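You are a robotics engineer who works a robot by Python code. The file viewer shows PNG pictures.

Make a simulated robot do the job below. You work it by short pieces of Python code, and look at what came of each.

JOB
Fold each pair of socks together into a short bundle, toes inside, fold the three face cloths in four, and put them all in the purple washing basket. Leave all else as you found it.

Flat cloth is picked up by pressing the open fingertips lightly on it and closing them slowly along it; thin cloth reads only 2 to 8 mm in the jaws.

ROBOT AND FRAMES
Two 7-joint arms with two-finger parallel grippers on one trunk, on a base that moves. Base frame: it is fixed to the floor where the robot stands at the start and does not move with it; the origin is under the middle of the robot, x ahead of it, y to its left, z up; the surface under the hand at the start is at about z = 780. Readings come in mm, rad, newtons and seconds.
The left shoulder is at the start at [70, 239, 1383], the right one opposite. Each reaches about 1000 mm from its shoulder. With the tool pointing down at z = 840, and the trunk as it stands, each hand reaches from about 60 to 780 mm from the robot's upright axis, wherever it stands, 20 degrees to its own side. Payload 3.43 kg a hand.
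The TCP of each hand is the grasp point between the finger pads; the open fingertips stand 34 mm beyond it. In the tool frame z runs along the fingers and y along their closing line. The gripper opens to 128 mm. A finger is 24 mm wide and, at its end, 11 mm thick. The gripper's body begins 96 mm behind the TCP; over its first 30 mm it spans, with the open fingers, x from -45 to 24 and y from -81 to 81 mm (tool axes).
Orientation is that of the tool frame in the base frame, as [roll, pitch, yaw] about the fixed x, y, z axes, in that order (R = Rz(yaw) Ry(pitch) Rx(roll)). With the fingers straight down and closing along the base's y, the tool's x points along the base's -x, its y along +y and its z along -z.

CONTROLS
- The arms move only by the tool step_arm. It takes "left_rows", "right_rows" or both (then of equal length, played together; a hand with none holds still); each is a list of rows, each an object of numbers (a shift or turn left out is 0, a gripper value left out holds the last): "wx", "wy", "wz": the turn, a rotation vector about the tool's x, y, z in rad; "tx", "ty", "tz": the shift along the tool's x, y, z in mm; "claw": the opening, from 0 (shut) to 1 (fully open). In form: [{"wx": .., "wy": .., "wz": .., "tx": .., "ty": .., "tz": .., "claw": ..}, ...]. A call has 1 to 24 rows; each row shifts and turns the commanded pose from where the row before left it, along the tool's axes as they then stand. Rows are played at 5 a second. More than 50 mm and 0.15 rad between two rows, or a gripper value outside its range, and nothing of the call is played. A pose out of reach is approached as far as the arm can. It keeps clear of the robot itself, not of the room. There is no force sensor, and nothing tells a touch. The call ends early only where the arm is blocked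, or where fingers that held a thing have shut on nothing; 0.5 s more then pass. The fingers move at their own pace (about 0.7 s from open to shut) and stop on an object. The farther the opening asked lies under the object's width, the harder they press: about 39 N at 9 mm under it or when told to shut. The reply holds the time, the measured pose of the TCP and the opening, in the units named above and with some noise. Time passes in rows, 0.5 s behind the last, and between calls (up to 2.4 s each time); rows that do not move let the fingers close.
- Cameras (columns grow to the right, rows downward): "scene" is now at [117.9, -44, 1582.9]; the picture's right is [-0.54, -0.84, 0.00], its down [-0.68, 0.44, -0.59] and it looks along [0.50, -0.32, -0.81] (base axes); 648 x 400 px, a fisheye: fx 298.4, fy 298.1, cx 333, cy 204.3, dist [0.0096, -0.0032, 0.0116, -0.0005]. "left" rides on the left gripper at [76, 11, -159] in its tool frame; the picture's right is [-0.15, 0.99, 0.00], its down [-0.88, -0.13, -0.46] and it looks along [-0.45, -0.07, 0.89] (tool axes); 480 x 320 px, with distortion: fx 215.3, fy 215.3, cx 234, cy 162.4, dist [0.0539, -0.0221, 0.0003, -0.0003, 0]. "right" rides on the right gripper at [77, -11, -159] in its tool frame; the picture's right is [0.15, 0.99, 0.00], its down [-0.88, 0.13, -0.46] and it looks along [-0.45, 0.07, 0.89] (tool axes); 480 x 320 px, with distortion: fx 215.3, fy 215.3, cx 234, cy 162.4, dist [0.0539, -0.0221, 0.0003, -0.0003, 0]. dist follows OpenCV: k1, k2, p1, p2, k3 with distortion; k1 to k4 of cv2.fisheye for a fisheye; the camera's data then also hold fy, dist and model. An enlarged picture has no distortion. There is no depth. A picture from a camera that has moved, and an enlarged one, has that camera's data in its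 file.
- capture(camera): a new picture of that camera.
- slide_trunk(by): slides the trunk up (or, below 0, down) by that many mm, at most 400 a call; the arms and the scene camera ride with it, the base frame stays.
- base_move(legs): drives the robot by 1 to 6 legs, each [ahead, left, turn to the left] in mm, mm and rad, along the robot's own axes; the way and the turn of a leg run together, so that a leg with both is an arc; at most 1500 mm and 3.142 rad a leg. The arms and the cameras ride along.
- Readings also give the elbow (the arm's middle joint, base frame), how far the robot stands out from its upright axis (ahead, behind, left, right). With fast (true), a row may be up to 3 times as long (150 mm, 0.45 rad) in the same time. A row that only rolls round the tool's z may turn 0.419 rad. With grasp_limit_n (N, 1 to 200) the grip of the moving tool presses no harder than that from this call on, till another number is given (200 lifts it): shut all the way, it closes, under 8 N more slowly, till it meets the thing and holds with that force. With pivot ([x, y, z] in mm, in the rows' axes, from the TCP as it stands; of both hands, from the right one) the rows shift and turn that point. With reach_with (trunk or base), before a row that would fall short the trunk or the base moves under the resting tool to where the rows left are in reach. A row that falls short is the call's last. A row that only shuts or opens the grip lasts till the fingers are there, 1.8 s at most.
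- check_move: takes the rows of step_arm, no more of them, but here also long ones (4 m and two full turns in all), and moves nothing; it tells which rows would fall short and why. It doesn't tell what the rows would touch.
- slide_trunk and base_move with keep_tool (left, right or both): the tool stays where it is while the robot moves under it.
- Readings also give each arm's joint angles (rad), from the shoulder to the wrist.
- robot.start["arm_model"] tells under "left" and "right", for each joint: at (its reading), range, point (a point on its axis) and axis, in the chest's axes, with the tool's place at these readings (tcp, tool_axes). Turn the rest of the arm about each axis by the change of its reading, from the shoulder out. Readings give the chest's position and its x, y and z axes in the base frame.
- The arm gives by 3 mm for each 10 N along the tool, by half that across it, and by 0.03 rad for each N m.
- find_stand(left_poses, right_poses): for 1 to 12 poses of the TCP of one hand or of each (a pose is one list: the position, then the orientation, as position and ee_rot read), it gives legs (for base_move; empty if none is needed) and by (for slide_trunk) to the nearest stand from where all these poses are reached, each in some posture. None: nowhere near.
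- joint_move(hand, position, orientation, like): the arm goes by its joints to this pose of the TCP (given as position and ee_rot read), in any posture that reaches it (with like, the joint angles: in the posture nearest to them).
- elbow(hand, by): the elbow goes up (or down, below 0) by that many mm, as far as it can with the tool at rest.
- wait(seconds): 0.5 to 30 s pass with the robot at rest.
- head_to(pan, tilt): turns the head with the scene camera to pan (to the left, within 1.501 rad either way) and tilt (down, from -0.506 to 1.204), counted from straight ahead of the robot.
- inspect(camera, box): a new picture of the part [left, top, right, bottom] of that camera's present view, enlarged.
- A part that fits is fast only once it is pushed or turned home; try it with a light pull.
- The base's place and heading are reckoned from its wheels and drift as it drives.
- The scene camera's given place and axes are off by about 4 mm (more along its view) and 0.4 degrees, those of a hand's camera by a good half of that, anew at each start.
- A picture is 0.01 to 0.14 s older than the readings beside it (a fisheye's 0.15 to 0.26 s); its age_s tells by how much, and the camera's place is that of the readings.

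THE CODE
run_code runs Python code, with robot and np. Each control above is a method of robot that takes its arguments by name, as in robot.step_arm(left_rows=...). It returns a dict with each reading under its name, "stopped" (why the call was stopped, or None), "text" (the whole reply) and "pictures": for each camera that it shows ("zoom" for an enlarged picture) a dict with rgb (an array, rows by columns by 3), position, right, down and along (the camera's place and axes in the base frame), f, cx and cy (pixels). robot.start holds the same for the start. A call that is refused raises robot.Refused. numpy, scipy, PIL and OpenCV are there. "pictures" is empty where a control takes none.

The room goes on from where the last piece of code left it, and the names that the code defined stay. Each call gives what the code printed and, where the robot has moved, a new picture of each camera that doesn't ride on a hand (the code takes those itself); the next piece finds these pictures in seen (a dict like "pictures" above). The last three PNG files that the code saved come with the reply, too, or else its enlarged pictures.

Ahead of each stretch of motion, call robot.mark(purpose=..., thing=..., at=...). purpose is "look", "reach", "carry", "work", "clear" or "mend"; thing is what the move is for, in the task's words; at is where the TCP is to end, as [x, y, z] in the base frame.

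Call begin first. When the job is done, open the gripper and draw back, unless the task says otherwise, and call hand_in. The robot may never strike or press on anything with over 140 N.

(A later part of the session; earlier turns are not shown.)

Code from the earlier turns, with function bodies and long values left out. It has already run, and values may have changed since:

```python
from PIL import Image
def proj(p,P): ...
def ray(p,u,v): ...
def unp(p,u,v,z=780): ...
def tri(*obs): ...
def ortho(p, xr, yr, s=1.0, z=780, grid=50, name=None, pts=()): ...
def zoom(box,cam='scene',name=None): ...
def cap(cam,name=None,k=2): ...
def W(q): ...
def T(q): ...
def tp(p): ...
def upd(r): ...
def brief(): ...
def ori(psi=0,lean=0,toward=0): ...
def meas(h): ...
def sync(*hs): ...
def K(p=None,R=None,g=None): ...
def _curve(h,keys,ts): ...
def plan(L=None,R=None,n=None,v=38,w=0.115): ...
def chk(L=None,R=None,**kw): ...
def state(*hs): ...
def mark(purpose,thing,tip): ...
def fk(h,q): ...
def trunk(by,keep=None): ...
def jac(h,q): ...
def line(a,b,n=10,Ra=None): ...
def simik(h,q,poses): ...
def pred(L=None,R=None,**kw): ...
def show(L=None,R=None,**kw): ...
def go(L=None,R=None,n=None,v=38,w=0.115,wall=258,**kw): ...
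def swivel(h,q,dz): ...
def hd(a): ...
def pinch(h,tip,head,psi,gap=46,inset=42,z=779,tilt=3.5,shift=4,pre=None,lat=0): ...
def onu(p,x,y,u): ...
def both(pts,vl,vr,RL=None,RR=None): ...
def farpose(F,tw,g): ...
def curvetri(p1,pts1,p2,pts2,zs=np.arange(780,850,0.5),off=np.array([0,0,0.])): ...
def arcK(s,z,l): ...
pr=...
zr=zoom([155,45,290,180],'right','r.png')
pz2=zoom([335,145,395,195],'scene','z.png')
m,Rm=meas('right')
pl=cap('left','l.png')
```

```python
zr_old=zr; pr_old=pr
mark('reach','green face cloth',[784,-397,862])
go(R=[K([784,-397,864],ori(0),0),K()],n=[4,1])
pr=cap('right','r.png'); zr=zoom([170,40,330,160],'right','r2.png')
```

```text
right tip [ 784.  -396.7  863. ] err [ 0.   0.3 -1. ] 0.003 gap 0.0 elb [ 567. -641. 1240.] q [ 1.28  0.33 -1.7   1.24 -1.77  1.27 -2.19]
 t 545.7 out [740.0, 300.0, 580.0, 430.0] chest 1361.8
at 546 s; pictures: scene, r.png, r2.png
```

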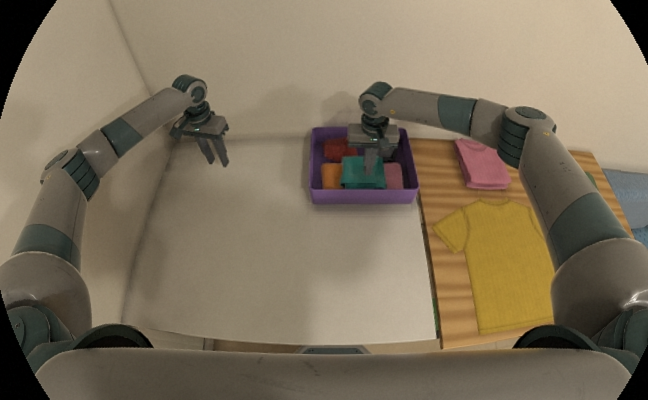

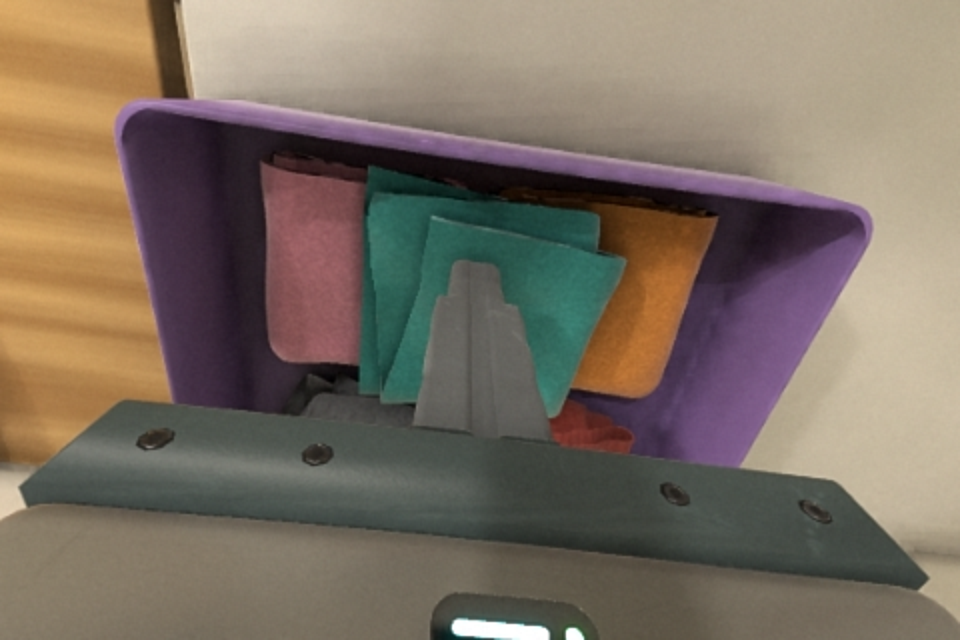

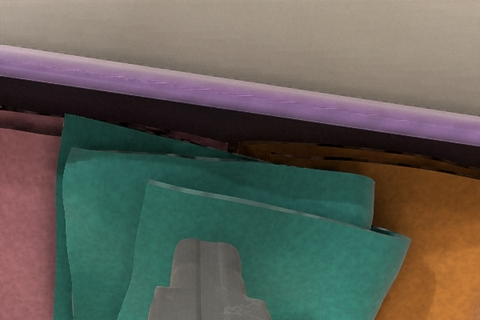

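```python
for nm,a,b in (('top corner',(148,181),(172,68)),('third corner',(72,148),(119,47)),('second corner',(65,114),(117,23)),('outer spine near',(410,239),(371,120)),('inner spine',(374,180),(344,73))):
    X,e=tri((tp(zr),*a),(tp(zr_old),*b)); print(nm,X.round(1),e)
print('pink corner',tri((tp(pr),261/2,163/2),(tp(pr_old),254/2,106/2)),'orange corner',tri((tp(pr),719/2,217/2),(tp(pr_old),636/2,157/2)))
print('top far',tri((tp(pr),382/2,402/2),(tp(pz2),431,212)))
curvetri(tp(zr),[(170,185),(210,193),(250,202),(300,213),(350,226)],tp(zr_old),[(172,68),(200,73),(240,83),(280,93),(320,106),(350,114),(371,120)])
```

```text
top corner [ 759.9 -418.4  841. ] [0.1, 0.1]
third corner [ 755.1 -449.4  827.3] [0.4, 0.4]
second corner [ 744.7 -454.6  814.9] [0.1, 0.1]
outer spine near [ 771.8 -309.2  826.2] [0.3, 0.3]
inner spine [ 751.  -328.8  820.7] [0.2, 0.2]
pink corner (array([ 751.81952768, -510.52135035,  813.79142837]), [0.3, 0.3]) orange corner (array([ 744.62264259, -259.33160998,  810.69541282]), [0.0, 0.0])
top far (array([ 912.14581363, -444.56152929,  794.91712769]), [2.8, 2.8])
(170, 185) [ 760.3 -410.   840. ] 0.3
(210, 193) [ 761.1 -394.8  840. ] 0.1
(250, 202) [ 762.2 -379.4  840.5] 0.3
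(300, 213) [ 764.8 -358.8  836. ] 0.0
(350, 226) [ 768.7 -336.3  830. ] 0.2
at 546 s; pictures: none, as the robot has not moved
```

```python
mark('work','green face cloth',[782,-420,831])
go(R=[K([784,-393,842]),K([784,-395,833]),K([783,-408,831])],n=[2,1,2])
zr=zoom([170,40,330,200],'right','r2.png'); pz2=zoom([335,145,395,195],'scene','z.png')
```

```text
right tip [ 782.9 -407.4  830.4] err [-0.1  0.6 -0.6] 0.003 gap 0.0 elb [ 560. -640. 1223.] q [ 1.24  0.33 -1.71  1.19 -1.79  1.22 -2.22]
 t 547.1 out [740.0, 300.0, 580.0, 430.0] chest 1361.8
at 547 s; pictures: scene, r2.png, z.png
```

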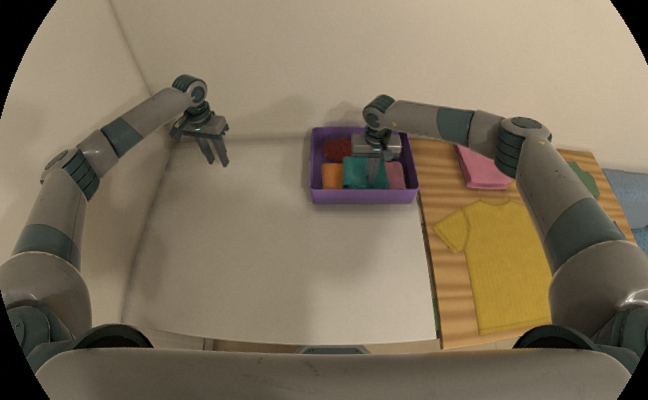

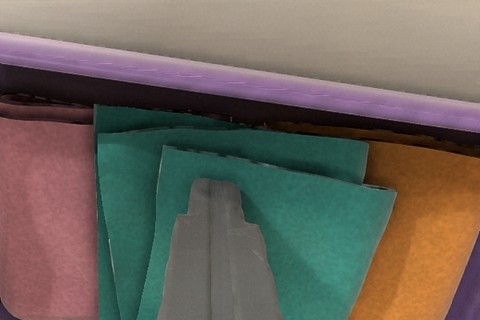

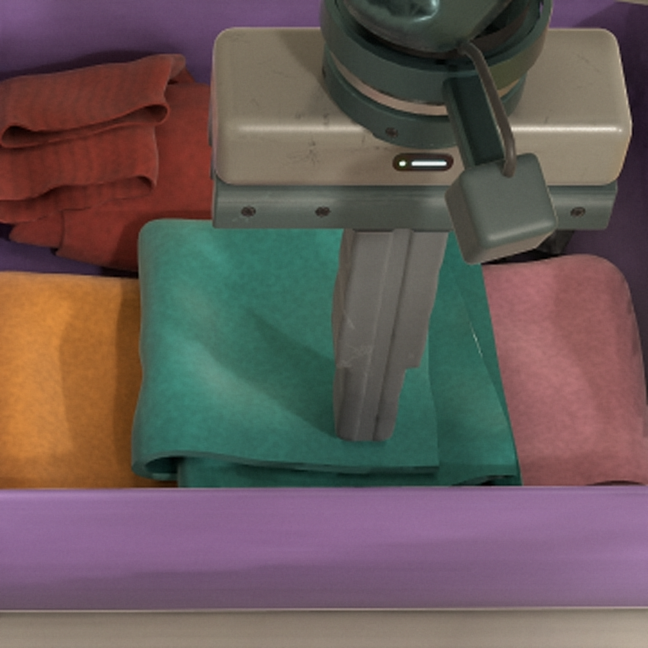

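```python
Rk=[K([783,-408,865]),K([750,-440,950],None,70),K([640,-540,1010],ori(0),100)]
Lk=[K(),K([770,45,950],None,70),K([740,30,1000],None,100)]
if show(Lk,Rk,n=[2,3,4]):
    mark('clear','green face cloth',Rk[-1][0])
    go(L=Lk[:2],R=Rk[:2],n=[2,3],quiet=True)
    pr=cap('right','r.png')
    go(L=Lk[2:],R=Rk[2:],n=[4])
    pz=zoom([300,115,430,215],'scene','z.png')
    o=ortho(tp(pr),(725,1000),(-550,-220),3,z=822,name='o.png',grid=25)
```

```text
left elbow v 210.0 244.0 zmin 1231.0 end [ 473.  244. 1266.] q end [ 1.24  0.82 -1.29  1.63  1.34 -1.61  0.52] |q|max [1.24 0.82 1.33 1.63 1.34 1.61 0.52]
right elbow v -831.0 -642.0 zmin 1231.0 end [ 472. -831. 1330.] q end [ 1.47  0.86 -1.67  2.01 -1.7   1.44 -1.99] |q|max [1.47 0.86 1.71 2.01 1.77 1.44 2.22]
rows 10 every row is in reach
left tip [740.   29.3 999. ] err [-0.  -0.7 -1. ] 0.002 gap 99.8 elb [ 469.  241. 1264.] q [ 1.22  0.82 -1.28  1.63  1.33 -1.61  0.51]
right tip [ 639.1 -539.8 1009.1] err [-0.9  0.2 -0.9] 0.003 gap 100.4 elb [ 472. -833. 1326.] q [ 1.46  0.86 -1.65  2.01 -1.71  1.45 -1.98]
 t 551.1 out [690.0, 300.0, 620.0, 610.0] chest 1361.8
at 551 s; pictures: scene, r.png, z.png, o.png
```

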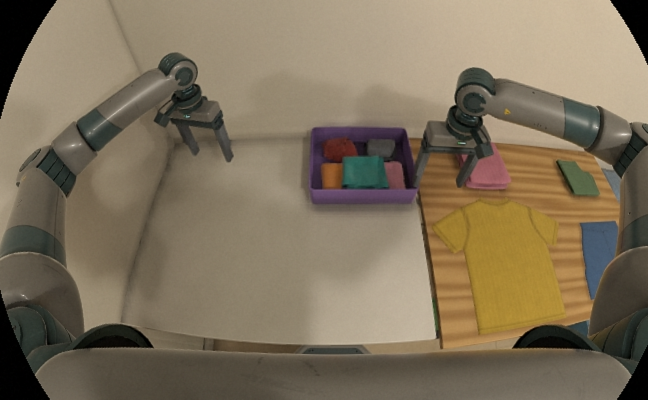

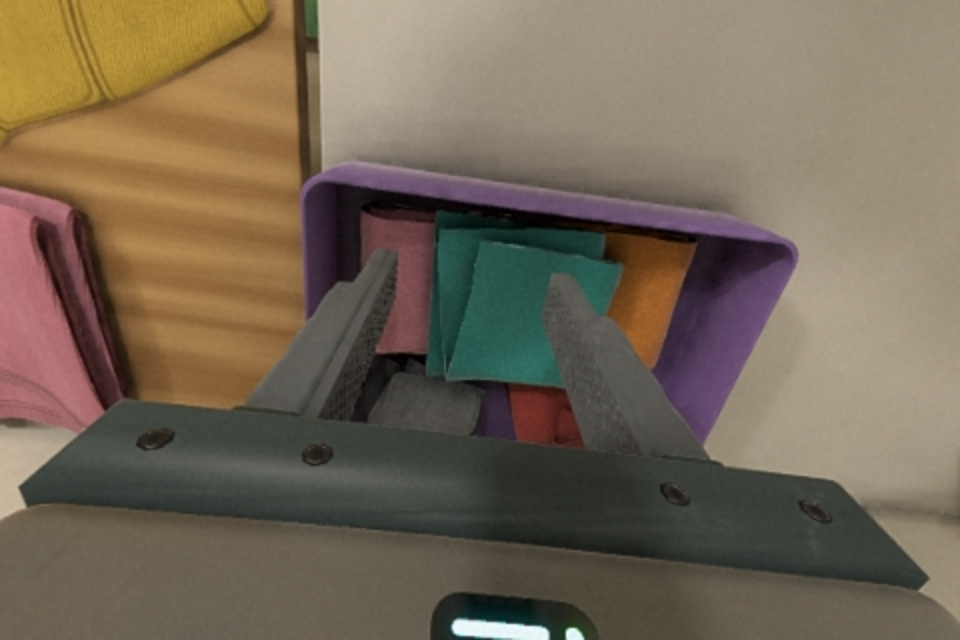

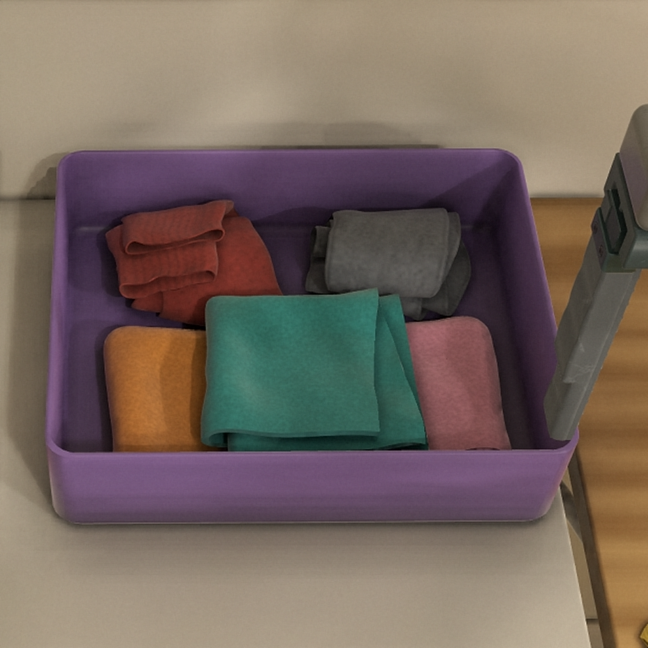

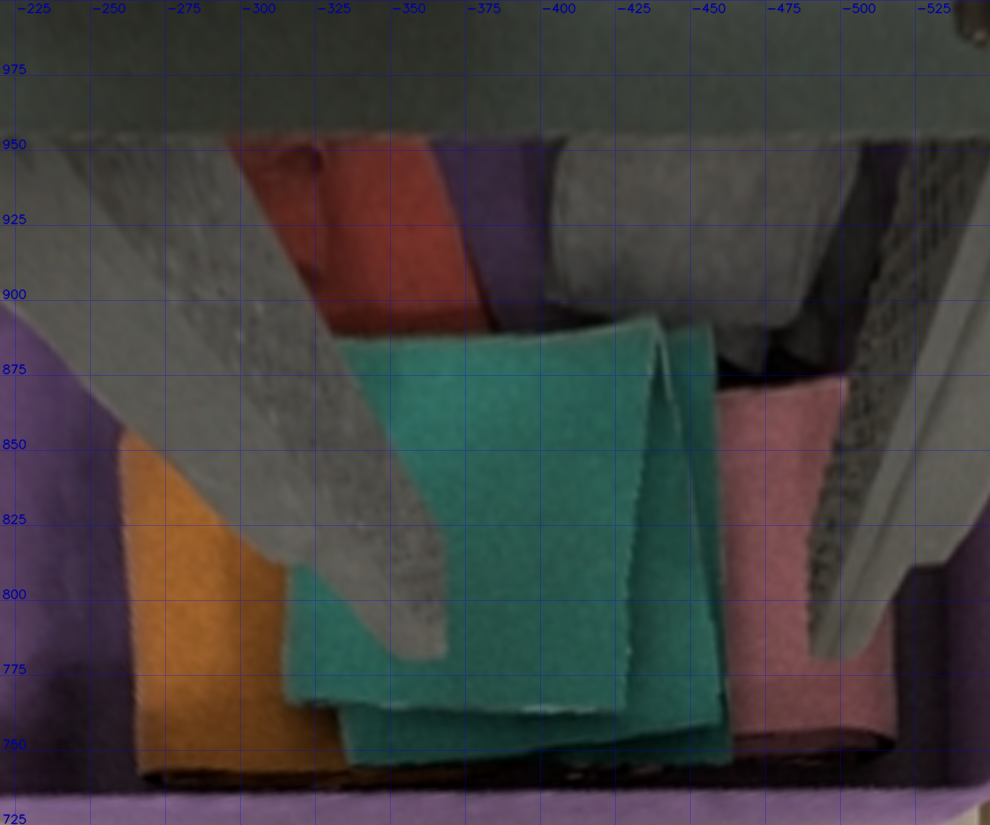

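```python
p1=cap('scene'); p0=robot.start['pictures']['scene']
a=ortho(tp(p0),(280,1040),(-1300,360),0.6,z=780,grid=0); b=ortho(tp(p1),(280,1040),(-1300,360),0.6,z=780,grid=0)
Image.fromarray(np.vstack([a,b])).save('cmp.png')
pz=zoom([315,130,405,175],'scene','z.png')
```

```text
at 551 s; pictures: cmp.png, z.png
```

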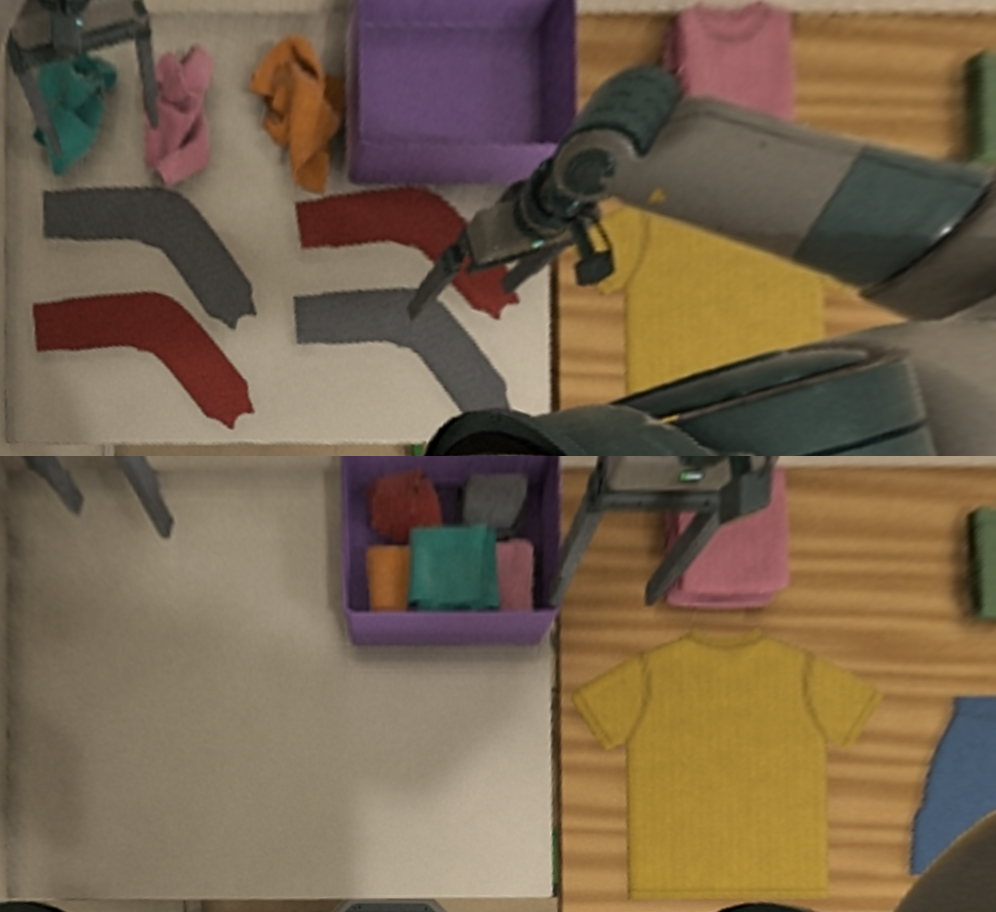

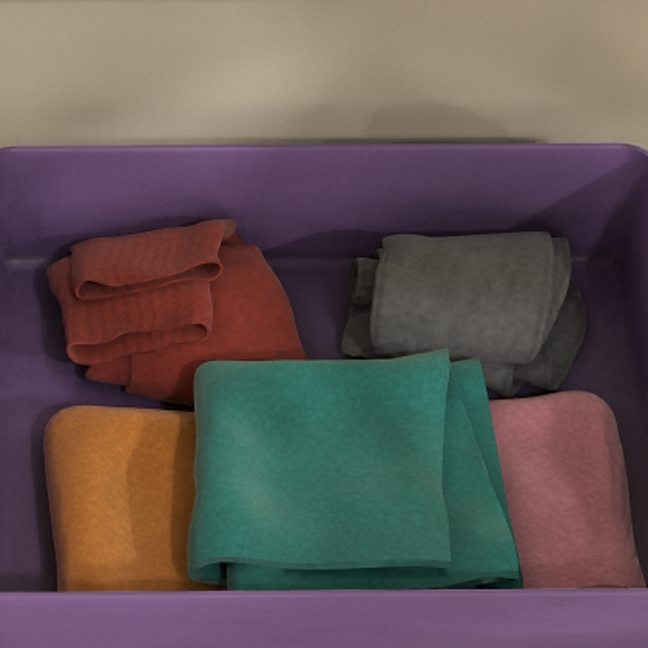

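Request:
hand_in()

```text
Handed in.
```

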